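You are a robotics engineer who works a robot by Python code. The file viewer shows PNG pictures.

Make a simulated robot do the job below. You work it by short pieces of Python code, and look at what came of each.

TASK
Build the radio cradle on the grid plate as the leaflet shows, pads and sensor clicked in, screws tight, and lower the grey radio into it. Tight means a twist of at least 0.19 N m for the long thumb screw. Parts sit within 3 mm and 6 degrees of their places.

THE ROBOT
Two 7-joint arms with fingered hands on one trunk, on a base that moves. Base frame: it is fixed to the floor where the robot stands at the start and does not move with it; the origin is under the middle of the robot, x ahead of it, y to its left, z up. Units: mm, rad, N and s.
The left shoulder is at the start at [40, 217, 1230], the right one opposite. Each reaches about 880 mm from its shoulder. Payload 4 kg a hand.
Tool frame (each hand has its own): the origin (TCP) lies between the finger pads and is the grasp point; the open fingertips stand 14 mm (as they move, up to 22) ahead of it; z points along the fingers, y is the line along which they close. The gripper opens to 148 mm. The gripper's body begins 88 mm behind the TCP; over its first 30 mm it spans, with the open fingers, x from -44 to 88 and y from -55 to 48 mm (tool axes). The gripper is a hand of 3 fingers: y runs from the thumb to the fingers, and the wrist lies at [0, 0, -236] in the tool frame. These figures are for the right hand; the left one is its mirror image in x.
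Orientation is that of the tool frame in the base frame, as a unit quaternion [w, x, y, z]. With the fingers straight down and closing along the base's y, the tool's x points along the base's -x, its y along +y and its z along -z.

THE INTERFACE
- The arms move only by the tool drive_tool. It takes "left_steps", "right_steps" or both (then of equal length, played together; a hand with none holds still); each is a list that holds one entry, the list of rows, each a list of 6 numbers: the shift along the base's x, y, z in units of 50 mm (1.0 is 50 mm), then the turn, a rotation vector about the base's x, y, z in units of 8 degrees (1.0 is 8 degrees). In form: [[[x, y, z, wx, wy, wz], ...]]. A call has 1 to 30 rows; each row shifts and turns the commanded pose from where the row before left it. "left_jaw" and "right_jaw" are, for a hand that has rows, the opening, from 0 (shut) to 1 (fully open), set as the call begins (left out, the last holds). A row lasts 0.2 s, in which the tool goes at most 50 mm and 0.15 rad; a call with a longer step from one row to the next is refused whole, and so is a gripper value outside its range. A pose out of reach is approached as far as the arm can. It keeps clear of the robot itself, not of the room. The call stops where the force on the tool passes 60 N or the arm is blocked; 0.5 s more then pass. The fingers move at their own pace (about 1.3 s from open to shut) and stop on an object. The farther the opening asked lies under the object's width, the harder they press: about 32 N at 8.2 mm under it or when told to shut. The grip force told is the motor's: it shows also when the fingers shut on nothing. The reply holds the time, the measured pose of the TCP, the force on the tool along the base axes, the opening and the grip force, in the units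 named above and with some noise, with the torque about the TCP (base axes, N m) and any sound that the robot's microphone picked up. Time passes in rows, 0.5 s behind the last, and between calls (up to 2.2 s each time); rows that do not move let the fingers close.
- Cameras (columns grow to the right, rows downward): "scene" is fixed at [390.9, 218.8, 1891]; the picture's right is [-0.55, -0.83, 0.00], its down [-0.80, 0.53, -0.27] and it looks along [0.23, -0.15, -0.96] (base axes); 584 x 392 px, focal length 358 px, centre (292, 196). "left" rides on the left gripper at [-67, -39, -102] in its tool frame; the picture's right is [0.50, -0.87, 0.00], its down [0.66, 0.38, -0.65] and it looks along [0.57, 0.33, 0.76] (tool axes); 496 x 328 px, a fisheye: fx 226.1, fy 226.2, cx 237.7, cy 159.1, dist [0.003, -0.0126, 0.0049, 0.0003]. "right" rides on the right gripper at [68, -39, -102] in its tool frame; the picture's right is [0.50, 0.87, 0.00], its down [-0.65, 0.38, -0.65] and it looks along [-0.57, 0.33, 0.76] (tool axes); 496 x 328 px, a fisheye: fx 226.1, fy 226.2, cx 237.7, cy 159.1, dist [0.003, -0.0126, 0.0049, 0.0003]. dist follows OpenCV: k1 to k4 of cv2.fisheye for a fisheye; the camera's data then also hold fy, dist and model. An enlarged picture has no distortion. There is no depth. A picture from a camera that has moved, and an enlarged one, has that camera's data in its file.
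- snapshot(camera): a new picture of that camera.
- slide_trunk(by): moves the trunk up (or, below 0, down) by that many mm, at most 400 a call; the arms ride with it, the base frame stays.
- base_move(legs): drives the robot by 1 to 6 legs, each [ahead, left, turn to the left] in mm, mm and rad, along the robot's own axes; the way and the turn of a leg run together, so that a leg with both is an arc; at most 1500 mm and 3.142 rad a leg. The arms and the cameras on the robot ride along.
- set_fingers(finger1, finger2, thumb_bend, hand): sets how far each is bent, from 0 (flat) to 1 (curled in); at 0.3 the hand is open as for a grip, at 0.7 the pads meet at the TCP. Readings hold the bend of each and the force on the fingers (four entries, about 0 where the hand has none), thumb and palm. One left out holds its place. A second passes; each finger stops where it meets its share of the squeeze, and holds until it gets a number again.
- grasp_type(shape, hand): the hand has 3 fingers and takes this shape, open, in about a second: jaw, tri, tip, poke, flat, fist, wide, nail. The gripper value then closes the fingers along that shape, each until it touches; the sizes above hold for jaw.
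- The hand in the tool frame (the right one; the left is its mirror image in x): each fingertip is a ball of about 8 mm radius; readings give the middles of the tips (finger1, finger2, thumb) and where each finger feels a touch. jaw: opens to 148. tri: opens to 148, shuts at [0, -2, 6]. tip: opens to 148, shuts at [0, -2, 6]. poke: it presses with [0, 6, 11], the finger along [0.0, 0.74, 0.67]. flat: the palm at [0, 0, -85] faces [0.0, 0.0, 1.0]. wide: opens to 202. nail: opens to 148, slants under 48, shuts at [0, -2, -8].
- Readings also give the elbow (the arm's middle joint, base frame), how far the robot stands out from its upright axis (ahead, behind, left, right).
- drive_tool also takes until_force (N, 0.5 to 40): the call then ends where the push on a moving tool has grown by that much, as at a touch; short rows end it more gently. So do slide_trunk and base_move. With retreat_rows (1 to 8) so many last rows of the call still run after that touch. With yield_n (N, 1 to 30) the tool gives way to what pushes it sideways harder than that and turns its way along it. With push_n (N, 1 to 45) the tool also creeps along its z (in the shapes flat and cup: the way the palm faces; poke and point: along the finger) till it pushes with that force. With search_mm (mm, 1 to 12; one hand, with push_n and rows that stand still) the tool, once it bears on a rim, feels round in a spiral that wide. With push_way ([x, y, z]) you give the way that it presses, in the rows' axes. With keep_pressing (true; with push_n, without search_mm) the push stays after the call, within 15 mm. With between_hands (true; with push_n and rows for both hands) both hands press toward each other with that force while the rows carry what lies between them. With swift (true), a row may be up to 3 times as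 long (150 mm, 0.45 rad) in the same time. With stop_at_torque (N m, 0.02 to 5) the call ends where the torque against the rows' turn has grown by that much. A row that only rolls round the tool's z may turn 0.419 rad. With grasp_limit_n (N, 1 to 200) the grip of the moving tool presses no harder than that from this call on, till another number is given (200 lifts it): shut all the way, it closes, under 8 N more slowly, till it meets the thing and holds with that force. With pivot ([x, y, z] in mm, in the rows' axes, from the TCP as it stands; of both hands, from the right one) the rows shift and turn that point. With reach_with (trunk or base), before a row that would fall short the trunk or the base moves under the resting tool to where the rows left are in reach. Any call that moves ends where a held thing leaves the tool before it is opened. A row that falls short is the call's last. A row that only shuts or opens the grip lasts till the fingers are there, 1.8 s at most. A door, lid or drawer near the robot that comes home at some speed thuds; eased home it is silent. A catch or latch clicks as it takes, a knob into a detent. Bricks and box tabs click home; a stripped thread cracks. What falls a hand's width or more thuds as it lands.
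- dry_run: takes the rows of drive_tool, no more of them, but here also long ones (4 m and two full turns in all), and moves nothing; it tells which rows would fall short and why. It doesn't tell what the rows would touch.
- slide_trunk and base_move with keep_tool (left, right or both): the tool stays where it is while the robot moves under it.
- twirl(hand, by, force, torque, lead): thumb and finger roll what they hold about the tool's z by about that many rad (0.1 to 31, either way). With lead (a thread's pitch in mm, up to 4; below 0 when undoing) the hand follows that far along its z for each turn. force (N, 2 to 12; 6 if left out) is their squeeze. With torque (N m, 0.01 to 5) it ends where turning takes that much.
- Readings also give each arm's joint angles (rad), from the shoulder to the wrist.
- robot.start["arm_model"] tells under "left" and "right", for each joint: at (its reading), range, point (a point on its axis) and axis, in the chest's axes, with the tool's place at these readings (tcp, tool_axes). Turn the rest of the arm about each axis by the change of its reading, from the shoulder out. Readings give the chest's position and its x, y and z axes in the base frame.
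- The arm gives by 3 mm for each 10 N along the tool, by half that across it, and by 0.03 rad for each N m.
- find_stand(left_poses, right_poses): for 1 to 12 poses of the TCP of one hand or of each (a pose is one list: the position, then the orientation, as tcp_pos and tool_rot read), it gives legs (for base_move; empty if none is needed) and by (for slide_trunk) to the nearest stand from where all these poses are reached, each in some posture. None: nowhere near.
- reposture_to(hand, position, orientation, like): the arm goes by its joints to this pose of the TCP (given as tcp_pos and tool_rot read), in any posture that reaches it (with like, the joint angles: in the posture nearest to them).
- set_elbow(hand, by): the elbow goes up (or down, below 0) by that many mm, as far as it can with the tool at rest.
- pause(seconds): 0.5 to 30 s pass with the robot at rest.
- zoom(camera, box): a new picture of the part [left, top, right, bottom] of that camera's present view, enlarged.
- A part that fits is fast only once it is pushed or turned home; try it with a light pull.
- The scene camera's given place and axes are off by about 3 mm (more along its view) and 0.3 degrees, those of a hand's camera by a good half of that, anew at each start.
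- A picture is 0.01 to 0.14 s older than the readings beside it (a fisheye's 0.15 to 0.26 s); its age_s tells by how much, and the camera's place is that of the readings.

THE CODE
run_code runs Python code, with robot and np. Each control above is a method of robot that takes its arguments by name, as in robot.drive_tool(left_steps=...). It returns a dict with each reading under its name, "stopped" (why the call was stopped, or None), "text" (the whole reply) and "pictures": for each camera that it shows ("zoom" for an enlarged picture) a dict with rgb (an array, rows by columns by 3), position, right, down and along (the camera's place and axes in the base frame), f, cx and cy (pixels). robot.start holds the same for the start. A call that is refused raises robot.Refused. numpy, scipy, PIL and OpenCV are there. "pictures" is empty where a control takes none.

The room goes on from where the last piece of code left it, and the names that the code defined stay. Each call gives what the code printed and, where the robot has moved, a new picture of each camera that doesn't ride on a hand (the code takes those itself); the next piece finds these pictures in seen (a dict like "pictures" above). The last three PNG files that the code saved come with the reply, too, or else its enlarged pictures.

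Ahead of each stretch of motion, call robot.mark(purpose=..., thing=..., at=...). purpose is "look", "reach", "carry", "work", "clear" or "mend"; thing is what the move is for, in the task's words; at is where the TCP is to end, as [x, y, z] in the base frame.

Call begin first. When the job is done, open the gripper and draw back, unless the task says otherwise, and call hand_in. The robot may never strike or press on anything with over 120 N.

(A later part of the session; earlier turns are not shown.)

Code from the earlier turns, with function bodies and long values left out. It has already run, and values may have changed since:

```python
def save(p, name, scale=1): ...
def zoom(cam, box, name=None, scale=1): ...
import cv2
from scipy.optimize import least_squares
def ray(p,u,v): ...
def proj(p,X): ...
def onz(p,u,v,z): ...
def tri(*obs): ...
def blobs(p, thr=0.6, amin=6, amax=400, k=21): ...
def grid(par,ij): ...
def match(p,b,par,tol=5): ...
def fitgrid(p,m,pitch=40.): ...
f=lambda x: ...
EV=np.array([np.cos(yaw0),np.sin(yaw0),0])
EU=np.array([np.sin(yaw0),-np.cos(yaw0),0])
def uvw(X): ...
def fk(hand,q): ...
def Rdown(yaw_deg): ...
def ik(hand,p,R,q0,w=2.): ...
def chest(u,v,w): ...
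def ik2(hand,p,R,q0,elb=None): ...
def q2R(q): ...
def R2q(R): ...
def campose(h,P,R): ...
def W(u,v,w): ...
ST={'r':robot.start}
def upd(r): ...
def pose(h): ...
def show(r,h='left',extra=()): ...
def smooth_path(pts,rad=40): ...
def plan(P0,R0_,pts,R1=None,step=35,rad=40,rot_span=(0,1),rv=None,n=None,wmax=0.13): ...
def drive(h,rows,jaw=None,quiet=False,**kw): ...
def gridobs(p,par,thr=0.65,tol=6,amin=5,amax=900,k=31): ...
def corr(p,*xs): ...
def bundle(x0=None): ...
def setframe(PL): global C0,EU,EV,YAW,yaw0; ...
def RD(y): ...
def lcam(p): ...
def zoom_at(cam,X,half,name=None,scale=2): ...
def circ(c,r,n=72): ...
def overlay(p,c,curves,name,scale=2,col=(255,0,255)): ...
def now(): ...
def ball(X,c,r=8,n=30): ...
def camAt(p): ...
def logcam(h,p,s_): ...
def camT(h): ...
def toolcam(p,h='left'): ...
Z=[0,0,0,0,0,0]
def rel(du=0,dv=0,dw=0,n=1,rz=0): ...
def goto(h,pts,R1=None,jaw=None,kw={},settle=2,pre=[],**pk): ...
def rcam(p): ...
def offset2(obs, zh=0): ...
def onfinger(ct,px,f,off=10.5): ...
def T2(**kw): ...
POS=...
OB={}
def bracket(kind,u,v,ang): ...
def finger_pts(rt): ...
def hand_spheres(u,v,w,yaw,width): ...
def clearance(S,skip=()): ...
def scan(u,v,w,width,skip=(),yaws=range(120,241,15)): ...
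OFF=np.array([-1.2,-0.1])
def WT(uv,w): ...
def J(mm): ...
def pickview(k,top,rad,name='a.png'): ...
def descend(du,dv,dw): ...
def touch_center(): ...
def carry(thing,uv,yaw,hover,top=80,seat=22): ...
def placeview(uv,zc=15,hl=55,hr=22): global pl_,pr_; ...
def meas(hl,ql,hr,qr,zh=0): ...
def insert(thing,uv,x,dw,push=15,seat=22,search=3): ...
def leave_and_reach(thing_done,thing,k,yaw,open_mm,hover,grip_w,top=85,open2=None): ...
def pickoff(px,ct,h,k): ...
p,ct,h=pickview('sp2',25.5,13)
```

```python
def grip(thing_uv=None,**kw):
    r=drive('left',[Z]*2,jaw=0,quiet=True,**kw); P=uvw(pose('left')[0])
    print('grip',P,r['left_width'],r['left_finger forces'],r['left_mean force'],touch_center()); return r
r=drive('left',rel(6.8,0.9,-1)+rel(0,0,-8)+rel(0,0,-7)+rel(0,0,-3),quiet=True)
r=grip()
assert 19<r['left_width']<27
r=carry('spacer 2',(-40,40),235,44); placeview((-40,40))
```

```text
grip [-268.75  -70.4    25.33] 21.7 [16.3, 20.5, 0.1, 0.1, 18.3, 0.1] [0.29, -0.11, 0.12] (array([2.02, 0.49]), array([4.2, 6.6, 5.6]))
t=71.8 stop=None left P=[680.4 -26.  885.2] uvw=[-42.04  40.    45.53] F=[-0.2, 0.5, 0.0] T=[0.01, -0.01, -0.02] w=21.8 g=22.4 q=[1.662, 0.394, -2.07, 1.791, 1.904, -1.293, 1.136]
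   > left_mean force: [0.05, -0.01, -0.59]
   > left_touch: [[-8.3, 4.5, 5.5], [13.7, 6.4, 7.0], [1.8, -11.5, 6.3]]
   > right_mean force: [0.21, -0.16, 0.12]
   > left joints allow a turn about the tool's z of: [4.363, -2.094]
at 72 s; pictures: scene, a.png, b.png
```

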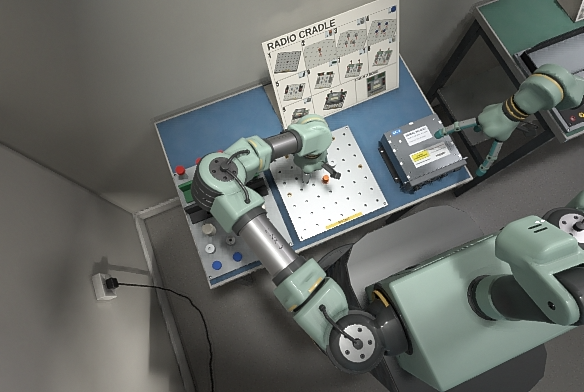

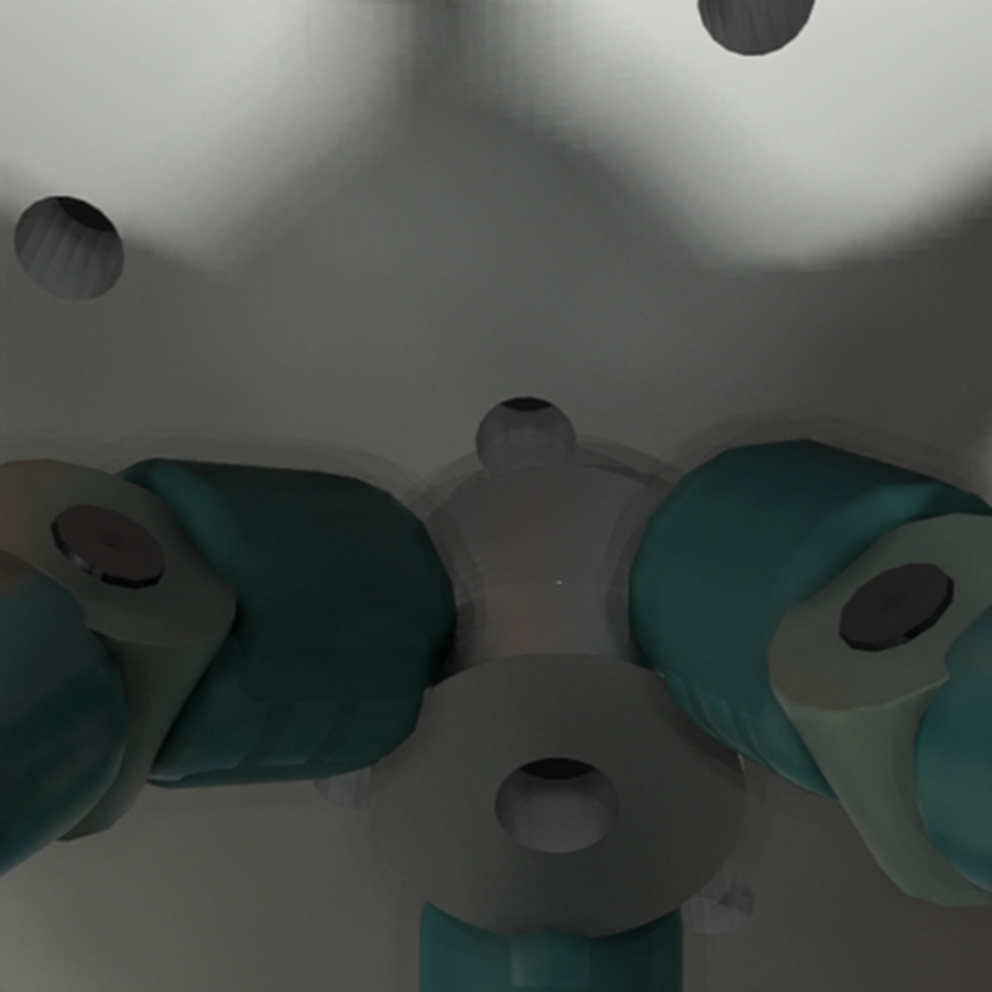

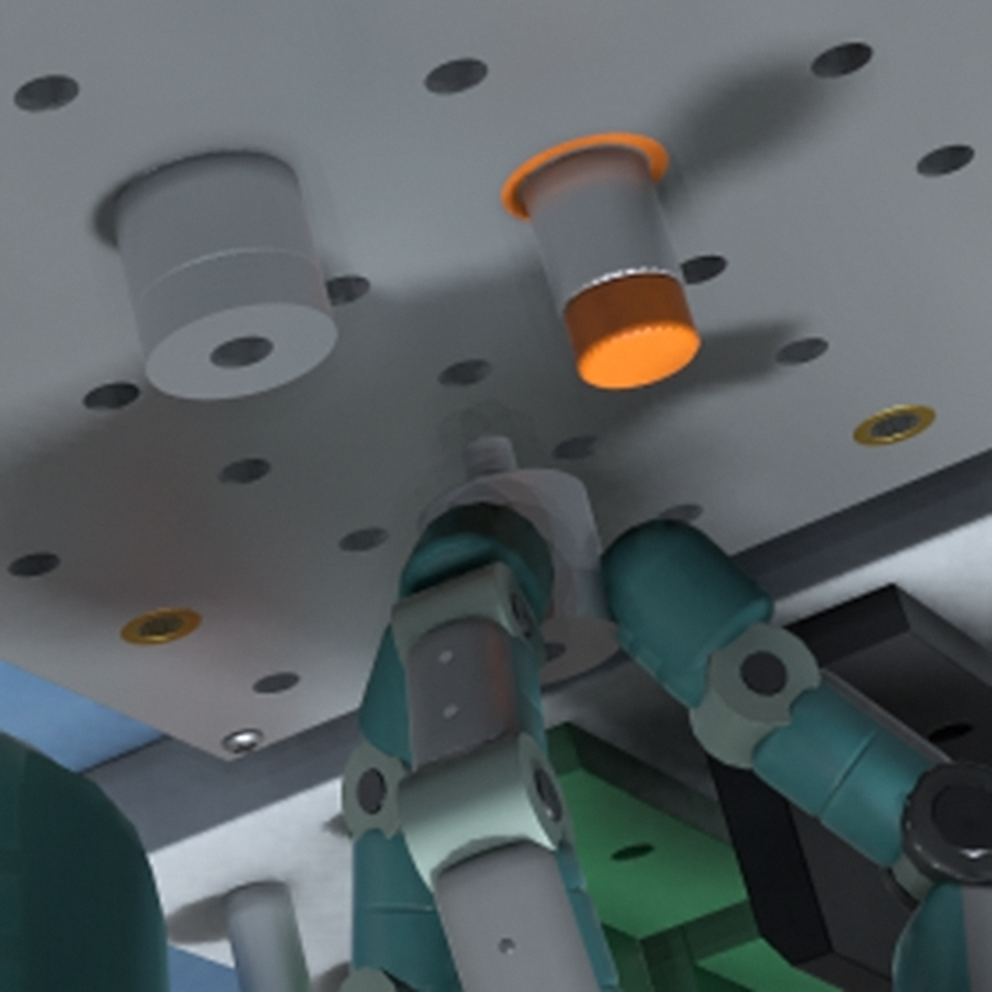

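```python
x=meas((526,440),(559,560),(464,371),(488,447))
x=meas((526,440),(557,805),(464,371),(535,653))
```

```text
offset [-3.44  0.82] heights [15.69 11.56] hole at [-41.51  39.22] [-40.01  39.83]
offset [-3.93  2.51] heights [44.65 44.66] hole at [-41.51  39.22] [-40.01  39.83]
at 72 s; pictures: none, as the robot has not moved
```

```python
from scipy.optimize import minimize
def gradimg(p,s=1.0):
    g=np.log(p['rgb'].astype(np.float32)+12); g=cv2.GaussianBlur(g,(0,0),s)
    return cv2.Sobel(g,cv2.CV_32F,1,0,ksize=3)/8, cv2.Sobel(g,cv2.CV_32F,0,1,ksize=3)/8
def edge_score(G,c,curves,cap=.03):
    tot=0;n=0
    for X in curves:
        q=proj(c,X); t=np.gradient(q,axis=0); t/=np.linalg.norm(t,axis=1,keepdims=True)+1e-9
        mx=(q[:,0]-.5).astype(np.float32)[None]; my=(q[:,1]-.5).astype(np.float32)[None]
        gx=cv2.remap(G[0],mx,my,cv2.INTER_LINEAR,borderValue=0)[0]; gy=cv2.remap(G[1],mx,my,cv2.INTER_LINEAR,borderValue=0)[0]
        gn=np.abs(gx*t[:,1:2]-gy*t[:,:1]).mean(1); gt=np.abs(gx*t[:,:1]+gy*t[:,1:2]).mean(1)
        s=np.maximum(gn-gt,0); tot+=np.log1p(s/cap*4).sum(); n+=len(s)
    return tot/n
def fit_shift(p,c,curves,rng=(4,4,0),step=.5,G=None,basis=np.eye(3)):
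    G=G or gradimg(p); ax=[np.arange(-a,a+1e-6,step) if a else [0.] for a in rng]
    allp=np.vstack(curves); best=(-1,None)
    for dz in ax[2]:
        for dx in ax[0]:
            for dy in ax[1]:
                d=np.array([dx,dy,dz])@basis; s=edge_score(G,c,[x+d for x in curves])
                if s>best[0]: best=(s,np.array([dx,dy,dz]))
    free=[i for i in range(3) if rng[i]]
    def f(y):
        d=np.zeros(3); d[free]=y; return -edge_score(G,c,[x+d@basis for x in curves])
    y0=best[1][free]; s=minimize(f,y0,method='Nelder-Mead',options=dict(xatol=.02,fatol=1e-4,initial_simplex=np.vstack([y0,y0+.3*np.eye(len(y0))])))
    d=np.zeros(3); d[free]=s.x; return d,-s.fun
def UVW(): return np.array([EU,EV,[0,0,1.]])
def anchor(p,c,holes,rng=3.5,verbose=True):
    # shift the camera so that the given grid holes fit; returns the corrected camera
    G=gradimg(p); obs=[]
    H,Wd=p['rgb'].shape[:2]
    holes=[h for h in holes if (lambda q:(8<q[0]<Wd-8 and 8<q[1]<H-8))(proj(c,W(40*h[0],40*h[1],0)))]
    d0,_=fit_shift(p,c,[circ(W(40*i,40*j,0),4.3,24) for i,j in holes],(rng,rng,0),.7,G,UVW())
    for i,j in holes:
        X=W(40*i+d0[0],40*j+d0[1],0); d,s=fit_shift(p,c,[circ(X,4.3,40)],(1.2,1.2,0),.4,G,UVW())
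        if s>.55: obs.append((W(40*i,40*j,0),proj(c,X+d@UVW()),s))
    X=np.array([o[0] for o in obs]); q=np.array([o[1] for o in obs])
    def f(x): return np.r_[((proj(corr(c,x),X)-q)/.4).ravel(),x[:3]/3,x[3:]/.15]
    s=least_squares(f,np.zeros(6),loss='cauchy'); c2=corr(c,s.x)
    if verbose: print(' anchor',len(obs),'/',len(holes),'cam shift uvw',(c2['position']-c['position'])@UVW().T,'rot',s.x[3:],'med px',np.median(np.abs(s.fun[:-6]))*.4)
    return c2,s.x
ALLH=[(i,j) for i in range(-3,4) for j in range(-3,4) if (i,j) not in [(0,0),(3,0),(-3,0),(2,3),(-2,3)]]
def near(uv,d): return [h for h in ALLH if np.hypot(40*h[0]-uv[0],40*h[1]-uv[1])<d]
import time; t=time.time()
pw=zoom_at('left',W(-40,40,10),110); cw,xw=anchor(pw,lcam(pw),near((-40,40),130))
cl=corr(lcam(pl_),xw); cr,xr=anchor(pr_,rcam(pr_),near((-40,40),130))
P=uvw(pose('left')[0]); X0=W(-42,42,47)
d,s=fit_shift(pl_,cl,[circ(X0,4.3,40),circ(X0,13,80)],(4,4,4),.8,None,UVW()); print('top',uvw(X0)+d,s,time.time()-t)
X=X0+d@UVW(); cv_=[circ(X,4.3,30),circ(X,13,60),circ(X-[0,0,24],13,60),circ(X-[0,0,34],4,20)]+[circ(W(40*i,40*j,0),4.3,24) for i,j in near((-40,40),130)]
overlay(pl_,cl,cv_,'a.png'); overlay(pr_,cr,cv_,'b.png')
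```

```text
anchor 19 / 19 cam shift uvw [ 1.44  0.78 -0.39] rot [ 0.04 -0.03  0.01] med px 0.23511943079972752
 anchor 17 / 17 cam shift uvw [0.19 0.35 0.31] rot [ 0.07 -0.01  0.03] med px 0.1249514867763395
top [-44.34  43.31  43.22] 1.7492359682876 4.709437608718872
at 72 s; pictures: a.png, b.png
```

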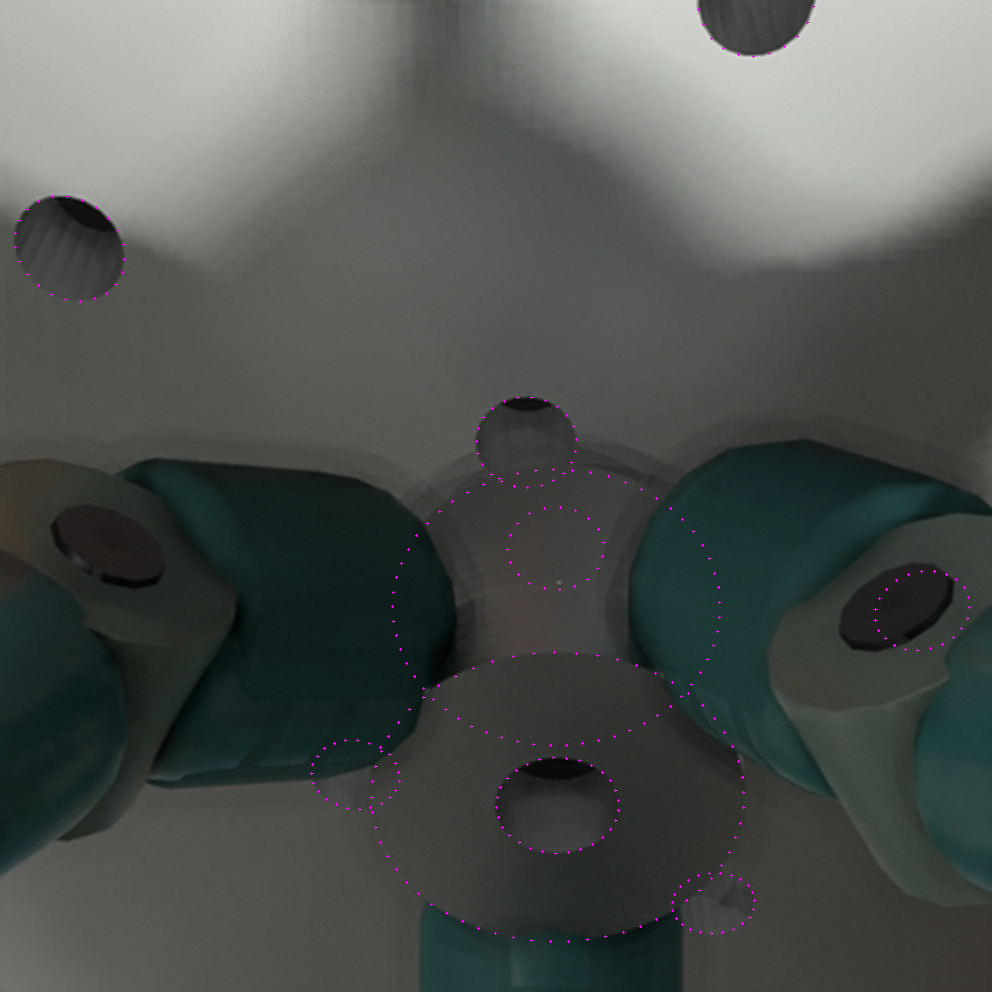

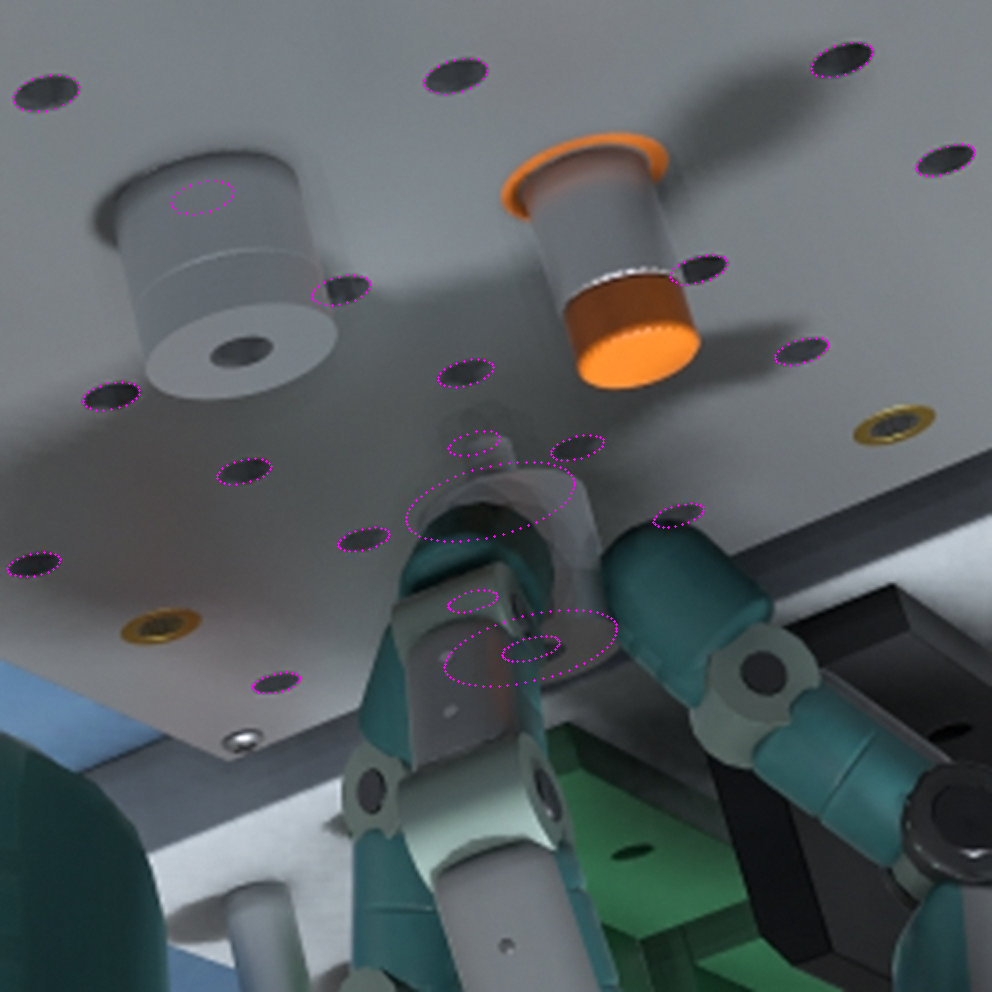

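```python
def seat(thing,uv,corr_uv,first,total,force=8,tilt=(0,0),arm=33,seatw=20,step=2.5):
    # tilt: lean of the part's top (du,dv) in degrees, to be undone about its peg tip, which lies arm below the TCP
    tu,tv=np.radians(tilt); rv=np.cross(tu*EU+tv*EV,[0,0,1.]); sh=-(tu*EU+tv*EV)*arm
    d=corr_uv[0]*EU+corr_uv[1]*EV+sh
    n=2; rows=[[*((d*f+np.array([0,0,first*.5]))/50),*(rv*f/np.radians(8))] for f in (.75,.25)]
    drive('left',[list(map(float,x)) for x in rows],quiet=True)
    robot.mark(purpose='work',thing=thing,at=WT(uv,seatw).tolist())
    rest=total-first; n=int(np.ceil(abs(rest)/step))
    return drive('left',rel(0,0,rest,n),until_force=force)
r=seat('spacer 2',(-40,40),(3.5,-1.0),-7,-27,tilt=(-0.8,2.7),arm=33)
placeview((-40,40),10)
```

```text
t=75.0 stop=stopped in row 8 (left hand): the force on the tool changed by as much as was asked; the commanded pose now lies on the row's line, as far along as the tool got left P=[678.9 -29.4 862.3] uvw=[-38.42  39.17  22.63] F=[-1.1, -0.3, 1.4] T=[-0.01, 0.03, -0.02] w=22.1 g=31.9 q=[1.625, 0.372, -2.094, 1.808, 1.787, -1.265, 1.215]
   > left_touch: [[-9.2, 4.7, 5.9], [12.8, 7.9, 6.4], [0.5, -12.6, 5.3]]
   > left joints allow a turn about the tool's z of: [4.363, -1.92]
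   > stopped in row 8 (left hand): the force on the tool changed by as much as was asked; the commanded pose now lies on the row's line, as far along as the tool got
at 75 s; pictures: scene, a.png, b.png
```

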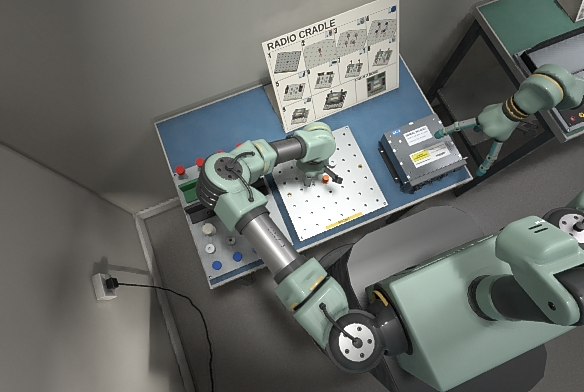

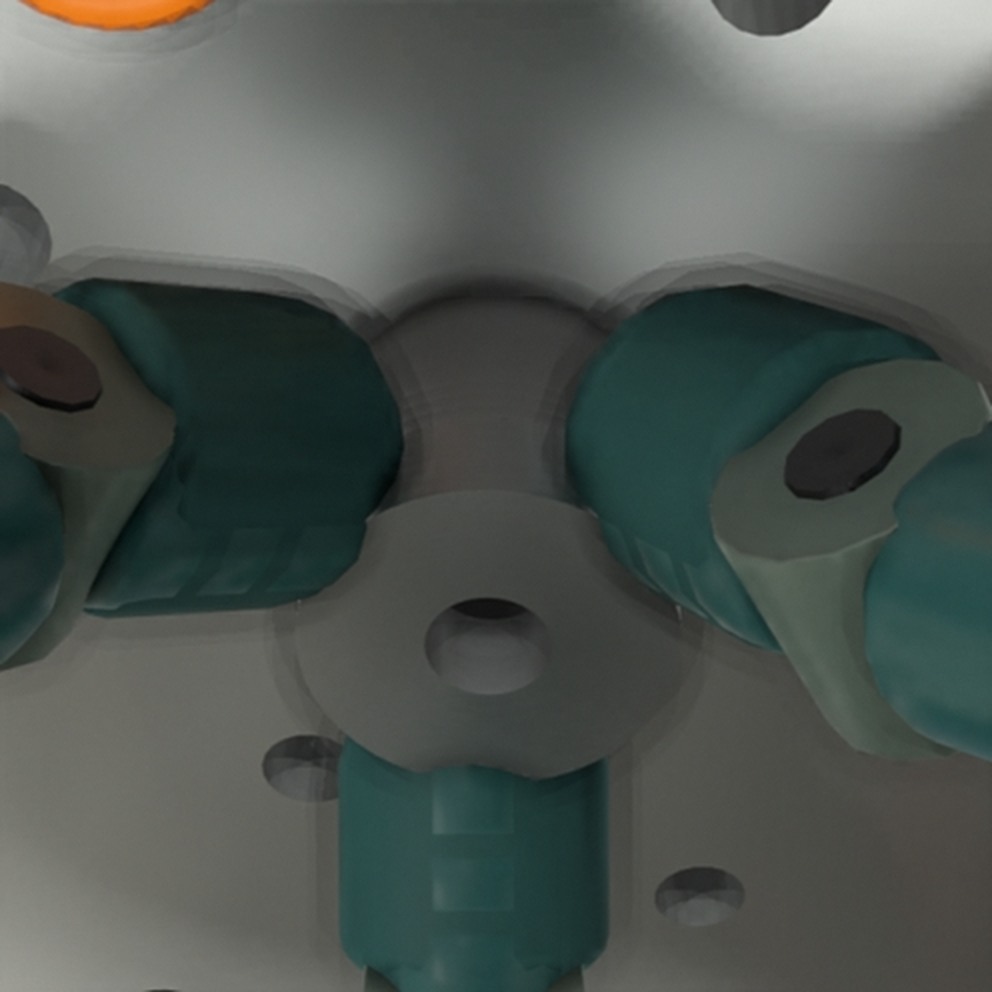

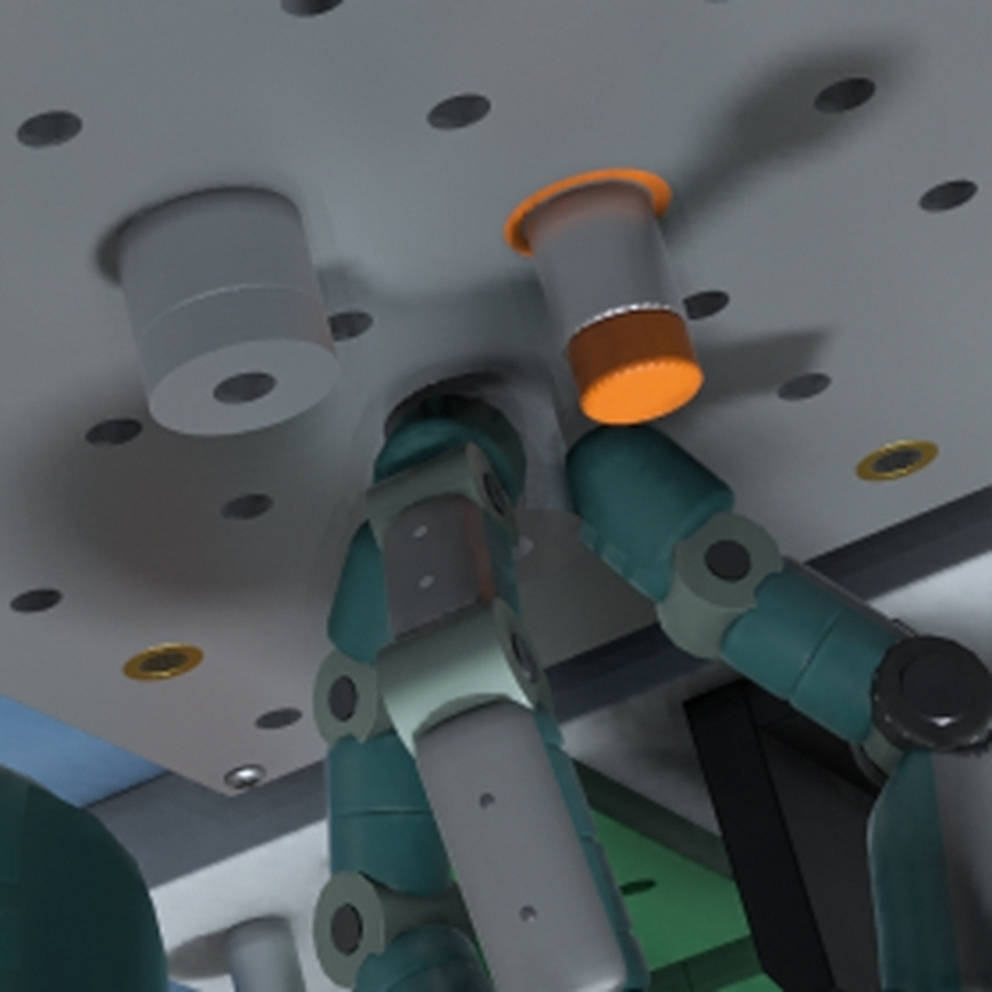

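```python
ct=toolcam(pl_); X0=np.array([1.5,0,0.])
d,s=fit_shift(pl_,ct,[circ(X0,4.3,40),circ(X0,13,80)],(4,4,4),.8); print('top in tool',X0+d,s,touch_center())
OB['sp2']=[('c',-40,40,13,24)]
def leave(thing,open_mm,up=40):
    P=uvw(pose('left')[0]); robot.mark(purpose='clear',thing=thing,at=W(P[0],P[1],P[2]+up).tolist())
    drive('left',[Z],jaw=J(open_mm),quiet=True)
def reach(thing,k,yaw,hover,grip_w,top=85,open2=None,uv=None):
    P=uvw(pose('left')[0]); uv=POS[k] if uv is None else uv
    robot.mark(purpose='reach',thing=thing,at=WT(uv,grip_w).tolist())
    return goto('left',[W(P[0],P[1],top),WT(uv,top),WT(uv,hover)],RD(yaw),pre=rel(0,0,12),rot_span=(.1,.85),rad=35,jaw=None if open2 is None else J(open2),settle=3)
def topfit(k,top,radii,name='a.png',zr=3,half=55):
    X=W(*POS[k],top); p=zoom_at('left',X,half); ct=toolcam(p); P,R=pose('left'); logcam('left',p,ST['r'])
    X0=R.T@(WT(POS[k],top)-P)
    d,s=fit_shift(p,ct,[circ(X0,r_,40 if r_<6 else 80) for r_ in radii],(4,4,zr),.8); X=X0+d
    overlay(p,ct,[circ(X,r_,40) for r_ in radii]+[[0,0,X[2]]],name)
    dv=UVW()@(R@X); print('top in tool',X,'score',round(s,2),'vision duvw',dv,'world duvw',UVW()@(R@X0)); return dv
leave('spacer 2',36); r=reach('spacer 3','sp3',212,47,22)
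dv=topfit('sp3',25.5,(4.3,13))
```

```text
top in tool [3.24 0.74 0.87] 1.4889789783301994 (array([3.51, 0.9 ]), array([4.4, 4.6, 3.7]))
t=80.4 stop=None left P=[629.4 278.5 887.4] uvw=[-331.39  -67.7    47.73] F=[0.4, 0.9, 0.0] T=[0.0, -0.01, -0.02] w=35.5 g=0.0 q=[1.726, 1.279, -2.152, 2.121, 1.766, -1.389, 0.248]
   > left_mean force: [0.12, 0.0, -0.26]
   > right_mean force: [-0.25, -0.14, 0.16]
   > left joints allow a turn about the tool's z of: [3.142, -2.793]
top in tool [ 0.92 -0.28 21.5 ] score 1.8 vision duvw [ -0.64   0.67 -21.5 ] world duvw [ -1.71  -0.2  -22.23]
at 80 s; pictures: scene, a.png
```

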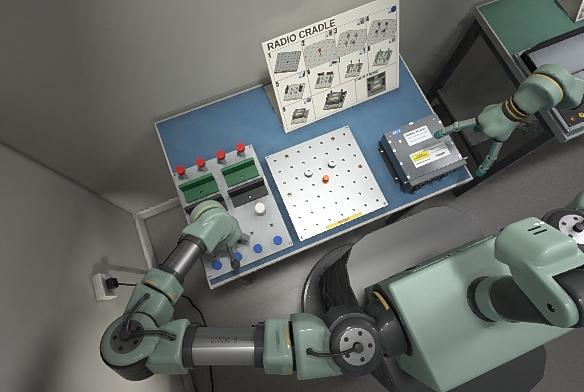

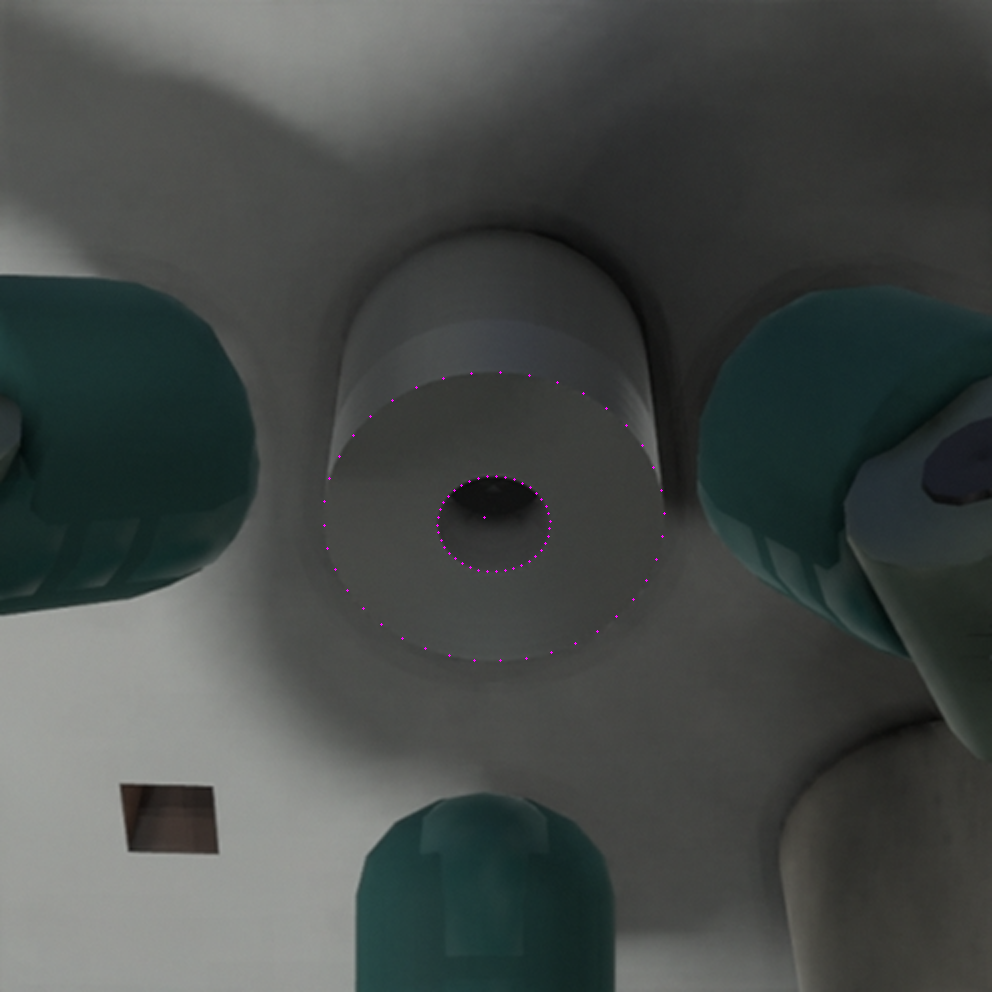

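```python
def placefit(uv,topw,radii,H,peg=8.3,zr=4,pegr=4.0):
    global pl_,pr_,cl,cr
    pw=zoom_at('left',W(*uv,10),110); cw,xw=anchor(pw,lcam(pw),near(uv,130))
    pl_=zoom_at('left',W(*uv,topw*.5),58); pr_=zoom_at('right',W(*uv,topw*.5),22); logcam('left',pl_,ST['r'])
    cl=corr(lcam(pl_),xw); cr,xr=anchor(pr_,rcam(pr_),near(uv,130))
    X0=W(*uv,topw); d,s=fit_shift(pl_,cl,[circ(X0,r_,40 if r_<6 else 80) for r_ in radii],(5,5,zr),1.0,None,UVW()); X=X0+d@UVW()
    print('top uvw',uvw(X),'offset',uvw(X)[:2]-uv,'score',round(s,2))
    cv_=[circ(X,r_,40) for r_ in radii]+[circ(X-[0,0,H],radii[-1],40),circ(X-[0,0,H+peg],pegr,14)]
    overlay(pl_,cl,cv_,'a.png'); overlay(pr_,cr,cv_,'b.png'); return uvw(X)
r=drive('left',descend(-0.7,0.5,-25.2)+[Z],quiet=True)
r=grip(); assert 19<r['left_width']<27
r=carry('spacer 3',(40,-40),200,43)
X=placefit((40,-40),47,(4.3,13),24)
```

```text
grip [-332.34  -68.6    22.13] 21.9 [29.3, 30.2, 0.0, 0.0, 31.6, 0.1] [0.15, -0.03, 0.18] (array([ 0.15, -0.85]), array([4.6, 6.1, 4.6]))
t=88.0 stop=None left P=[587.3 -89.2 882.3] uvw=[ 37.63 -39.46  42.63] F=[0.2, 0.6, -0.4] T=[0.01, -0.02, -0.03] w=22.3 g=32.1 q=[1.614, 0.225, -1.998, 1.963, 1.829, -1.382, 0.925]
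   > left_mean force: [0.13, 0.22, -0.62]
   > left_touch: [[-10.5, 5.3, 5.0], [11.9, 6.1, 5.3], [0.0, -13.1, 5.4]]
   > right_mean force: [-0.19, -0.01, 0.26]
   > left joints allow a turn about the tool's z of: [4.014, -2.269]
 anchor 22 / 23 cam shift uvw [1.84 0.39 1.37] rot [ 0.09  0.03 -0.04] med px 0.12270344247700393
 anchor 13 / 16 cam shift uvw [0.46 0.26 0.1 ] rot [0.04 0.01 0.  ] med px 0.08945058010669982
top uvw [ 39.77 -37.86  47.82] offset [-0.23  2.14] score 2.5
at 88 s; pictures: scene, a.png, b.png
```

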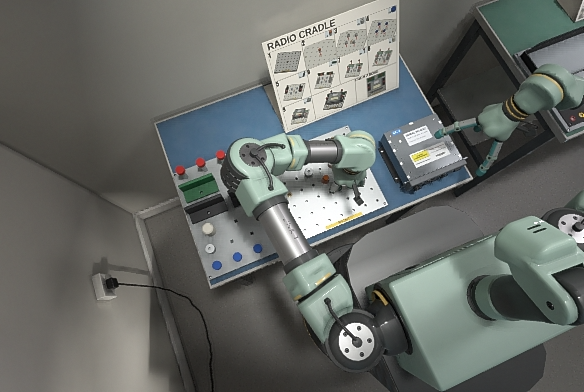

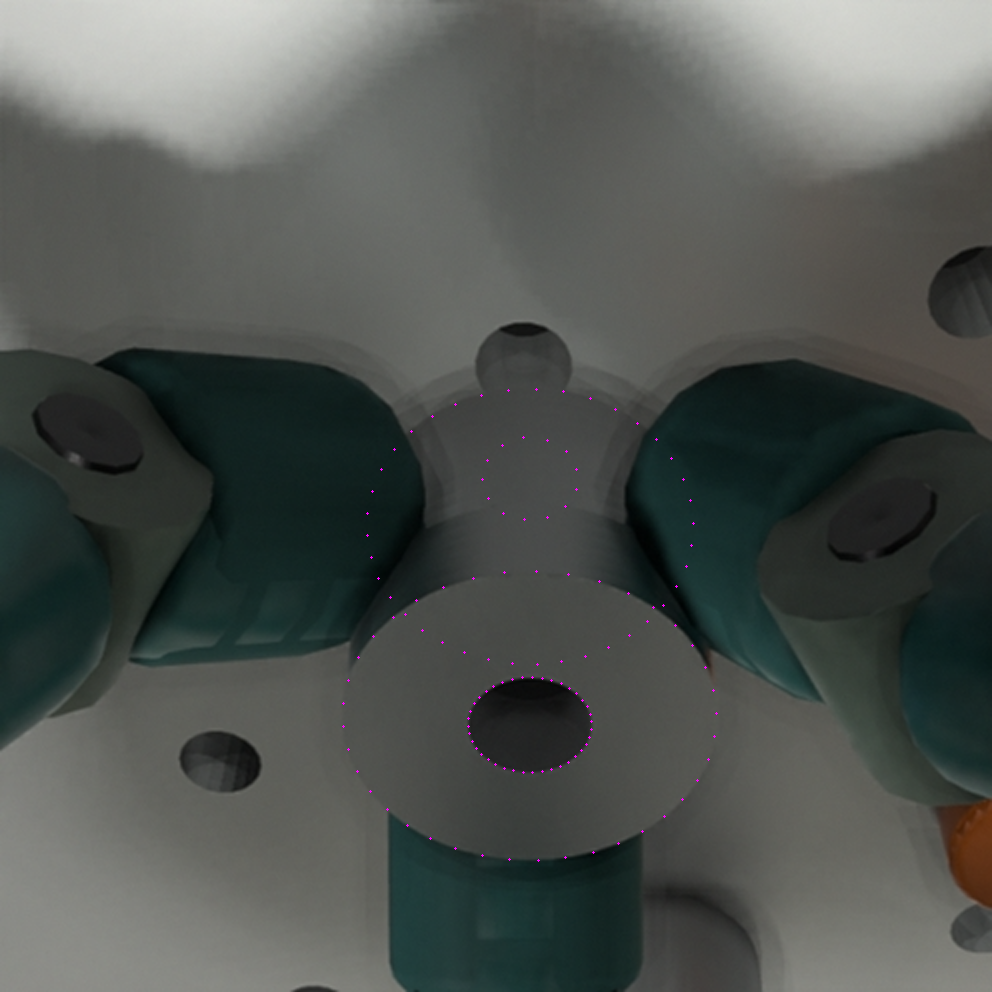

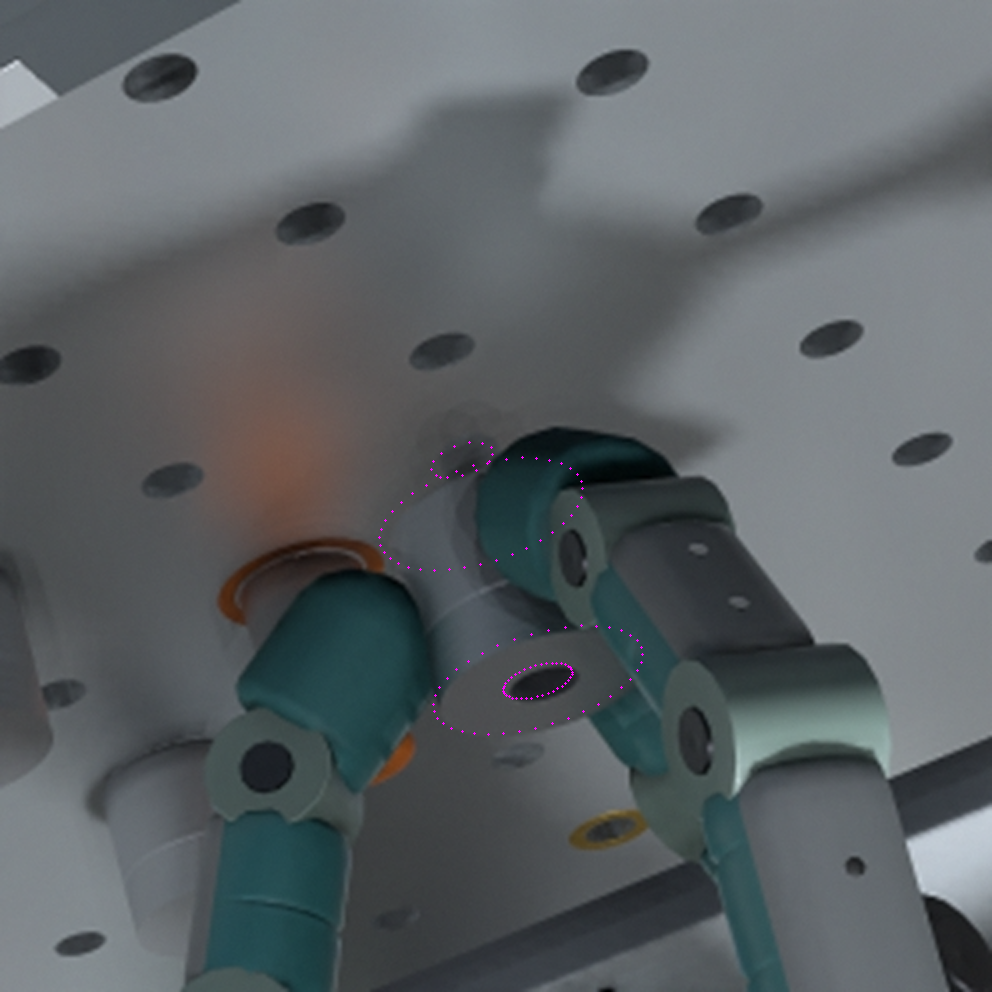

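```python
w0=uvw(pose('left')[0])[2]
r=seat('spacer 3',(40,-40),(0.2,-2.1),-11,-29)
w1=uvw(pose('left')[0])[2]; print('went',w1-w0)
assert w1-w0<-21.5
OB['sp3']=[('c',40,-40,13,24)]
leave('spacer 3',36); r=reach('spacer 4','sp4',238,47,22)
dv=topfit('sp4',25.5,(4.3,13))
p2=zoom_at('right',W(0,0,15),30,'b.png')
```

```text
t=91.0 stop=stopped in row 8 (left hand): the force on the tool changed by as much as was asked; the commanded pose now lies on the row's line, as far along as the tool got left P=[587.8 -91.1 858.5] uvw=[ 39.4  -38.61  18.83] F=[-1.0, -2.7, 0.9] T=[-0.02, 0.0, 0.0] w=22.7 g=32.0 q=[1.548, 0.22, -2.007, 1.932, 1.768, -1.379, 0.925]
   > left_touch: [[-9.9, 5.7, 4.5], [11.9, 5.9, 4.7], [-0.1, -13.3, 4.6]]
   > left joints allow a turn about the tool's z of: [4.014, -2.094]
   > stopped in row 8 (left hand): the force on the tool changed by as much as was asked; the commanded pose now lies on the row's line, as far along as the tool got
went -23.799999999999955
t=97.9 stop=None left P=[642.8 343.  887.5] uvw=[-397.26  -66.75   47.83] F=[0.1, 0.5, 0.0] T=[-0.01, -0.01, 0.02] w=36.7 g=0.0 q=[1.749, 1.391, -2.14, 1.983, 1.843, -1.421, 0.456]
   > left_mean force: [-0.05, -0.16, -0.22]
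   > right_mean force: [-0.21, -0.13, 0.22]
   > left joints allow a turn about the tool's z of: [3.491, -2.443]
top in tool [-2.09  0.93 23.38] score 1.71 vision duvw [  2.25  -0.38 -23.38] world duvw [  1.16  -1.05 -22.33]
at 98 s; pictures: scene, a.png, b.png
```

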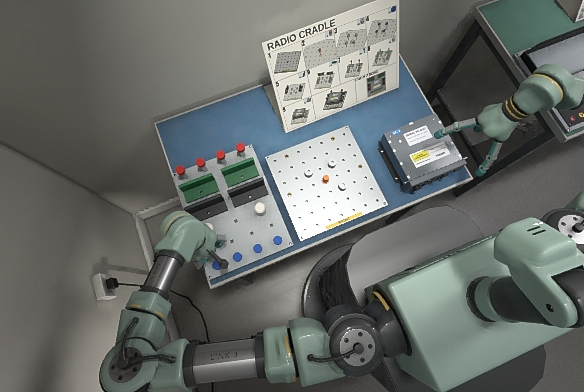

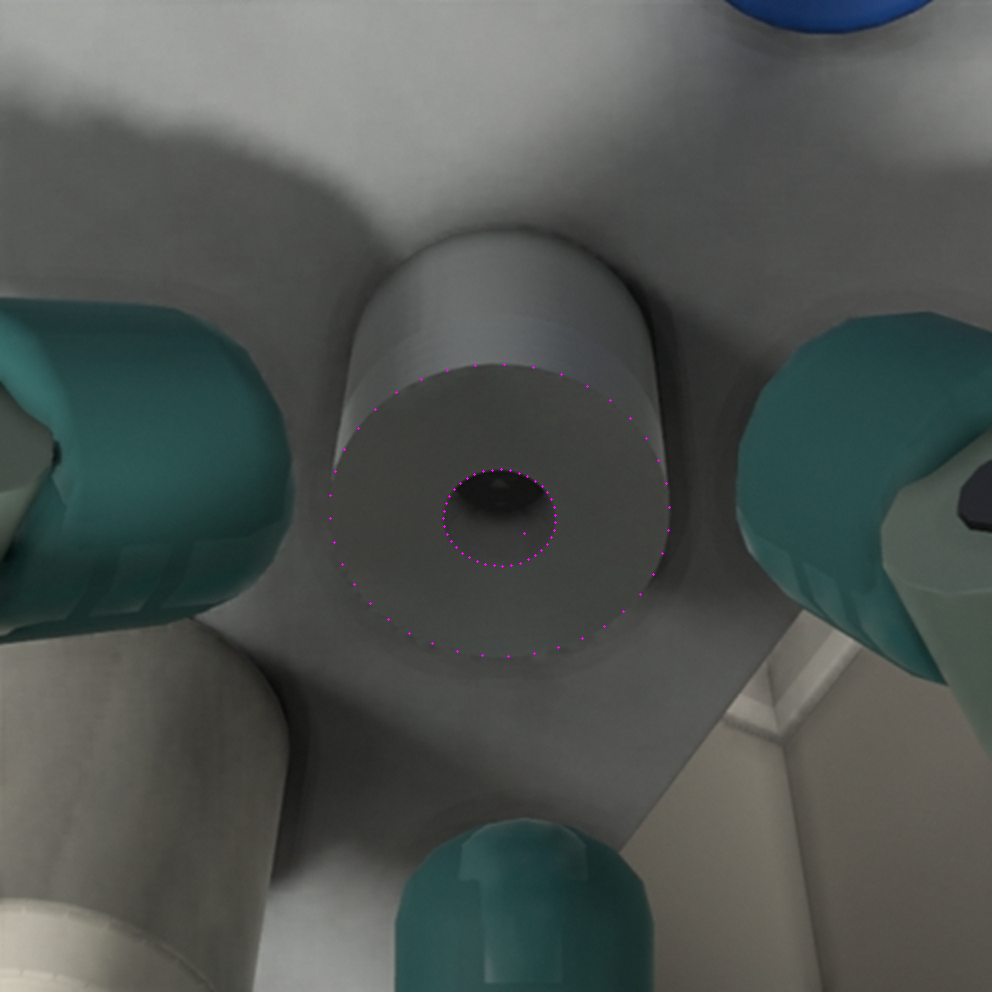

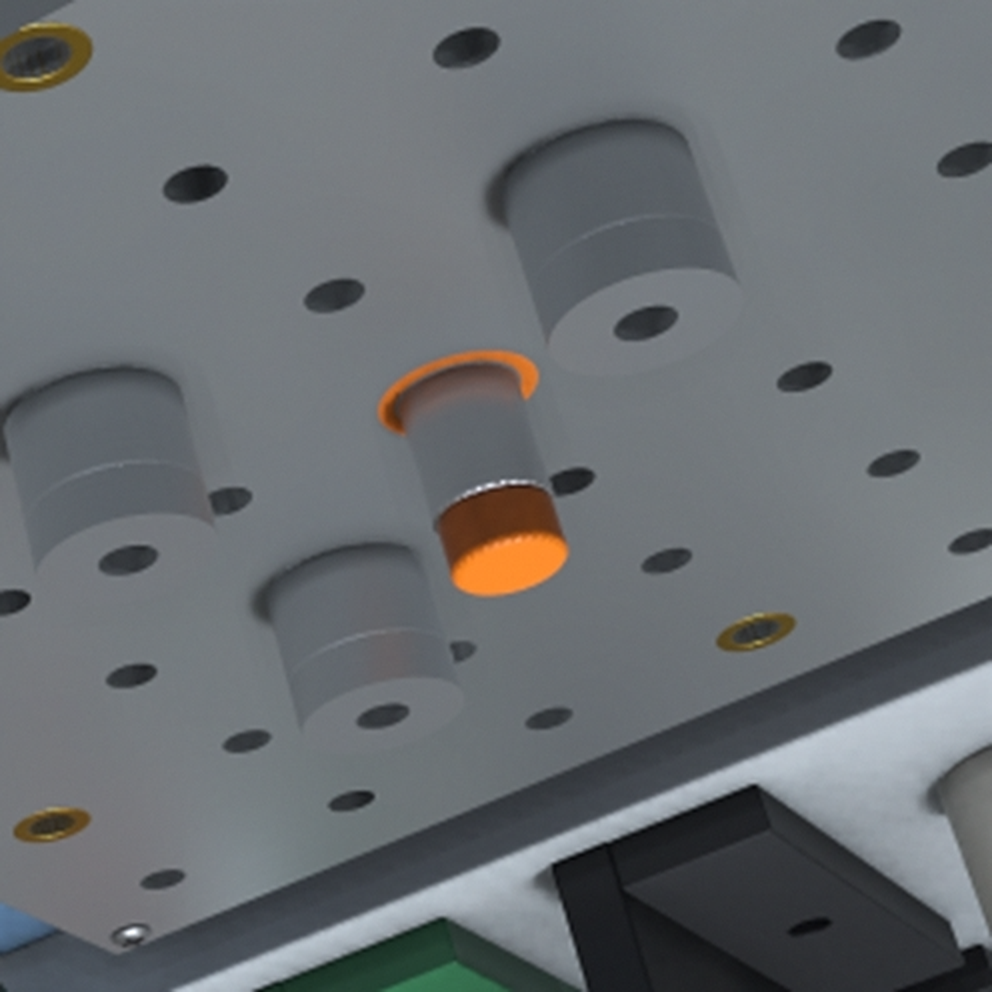

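```python
r=drive('left',descend(2.0,-0.5,-26.3)+[Z],quiet=True)
r=grip(); assert 19<r['left_width']<27
r=carry('spacer 4',(-40,-40),218,43,top=88)
X=placefit((-40,-40),47,(4.3,13),24)
```

```text
grip [-393.17  -67.39   22.33] 25.1 [14.4, 15.6, 0.0, 0.0, 15.2, 0.1] [0.37, 0.46, 0.34] (array([ 2.91, -1.73]), array([3.6, 5.4, 5.2]))
t=105.3 stop=None left P=[601.4 -12.  882.6] uvw=[-40.84 -40.22  42.93] F=[-0.2, -0.6, -0.2] T=[0.01, 0.0, 0.05] w=25.2 g=21.9 q=[1.593, 0.457, -1.997, 2.089, 1.778, -1.417, 1.161]
   > left_mean force: [0.07, -0.2, -0.37]
   > left_touch: [[-8.2, 4.9, 4.6], [14.4, 6.8, 4.2], [0.9, -14.2, 3.6]]
   > right_mean force: [-0.09, 0.01, -0.09]
   > left joints allow a turn about the tool's z of: [4.189, -1.92]
 anchor 22 / 23 cam shift uvw [ 1.31 -0.29  0.79] rot [ 0.02  0.02 -0.12] med px 0.22179943158990056
 anchor 13 / 14 cam shift uvw [-0.23 -0.26  1.01] rot [-0.01  0.05  0.05] med px 0.0983929211629686
top uvw [-42.35 -38.03  47.11] offset [-2.35  1.97] score 2.13
at 105 s; pictures: scene, a.png, b.png
```

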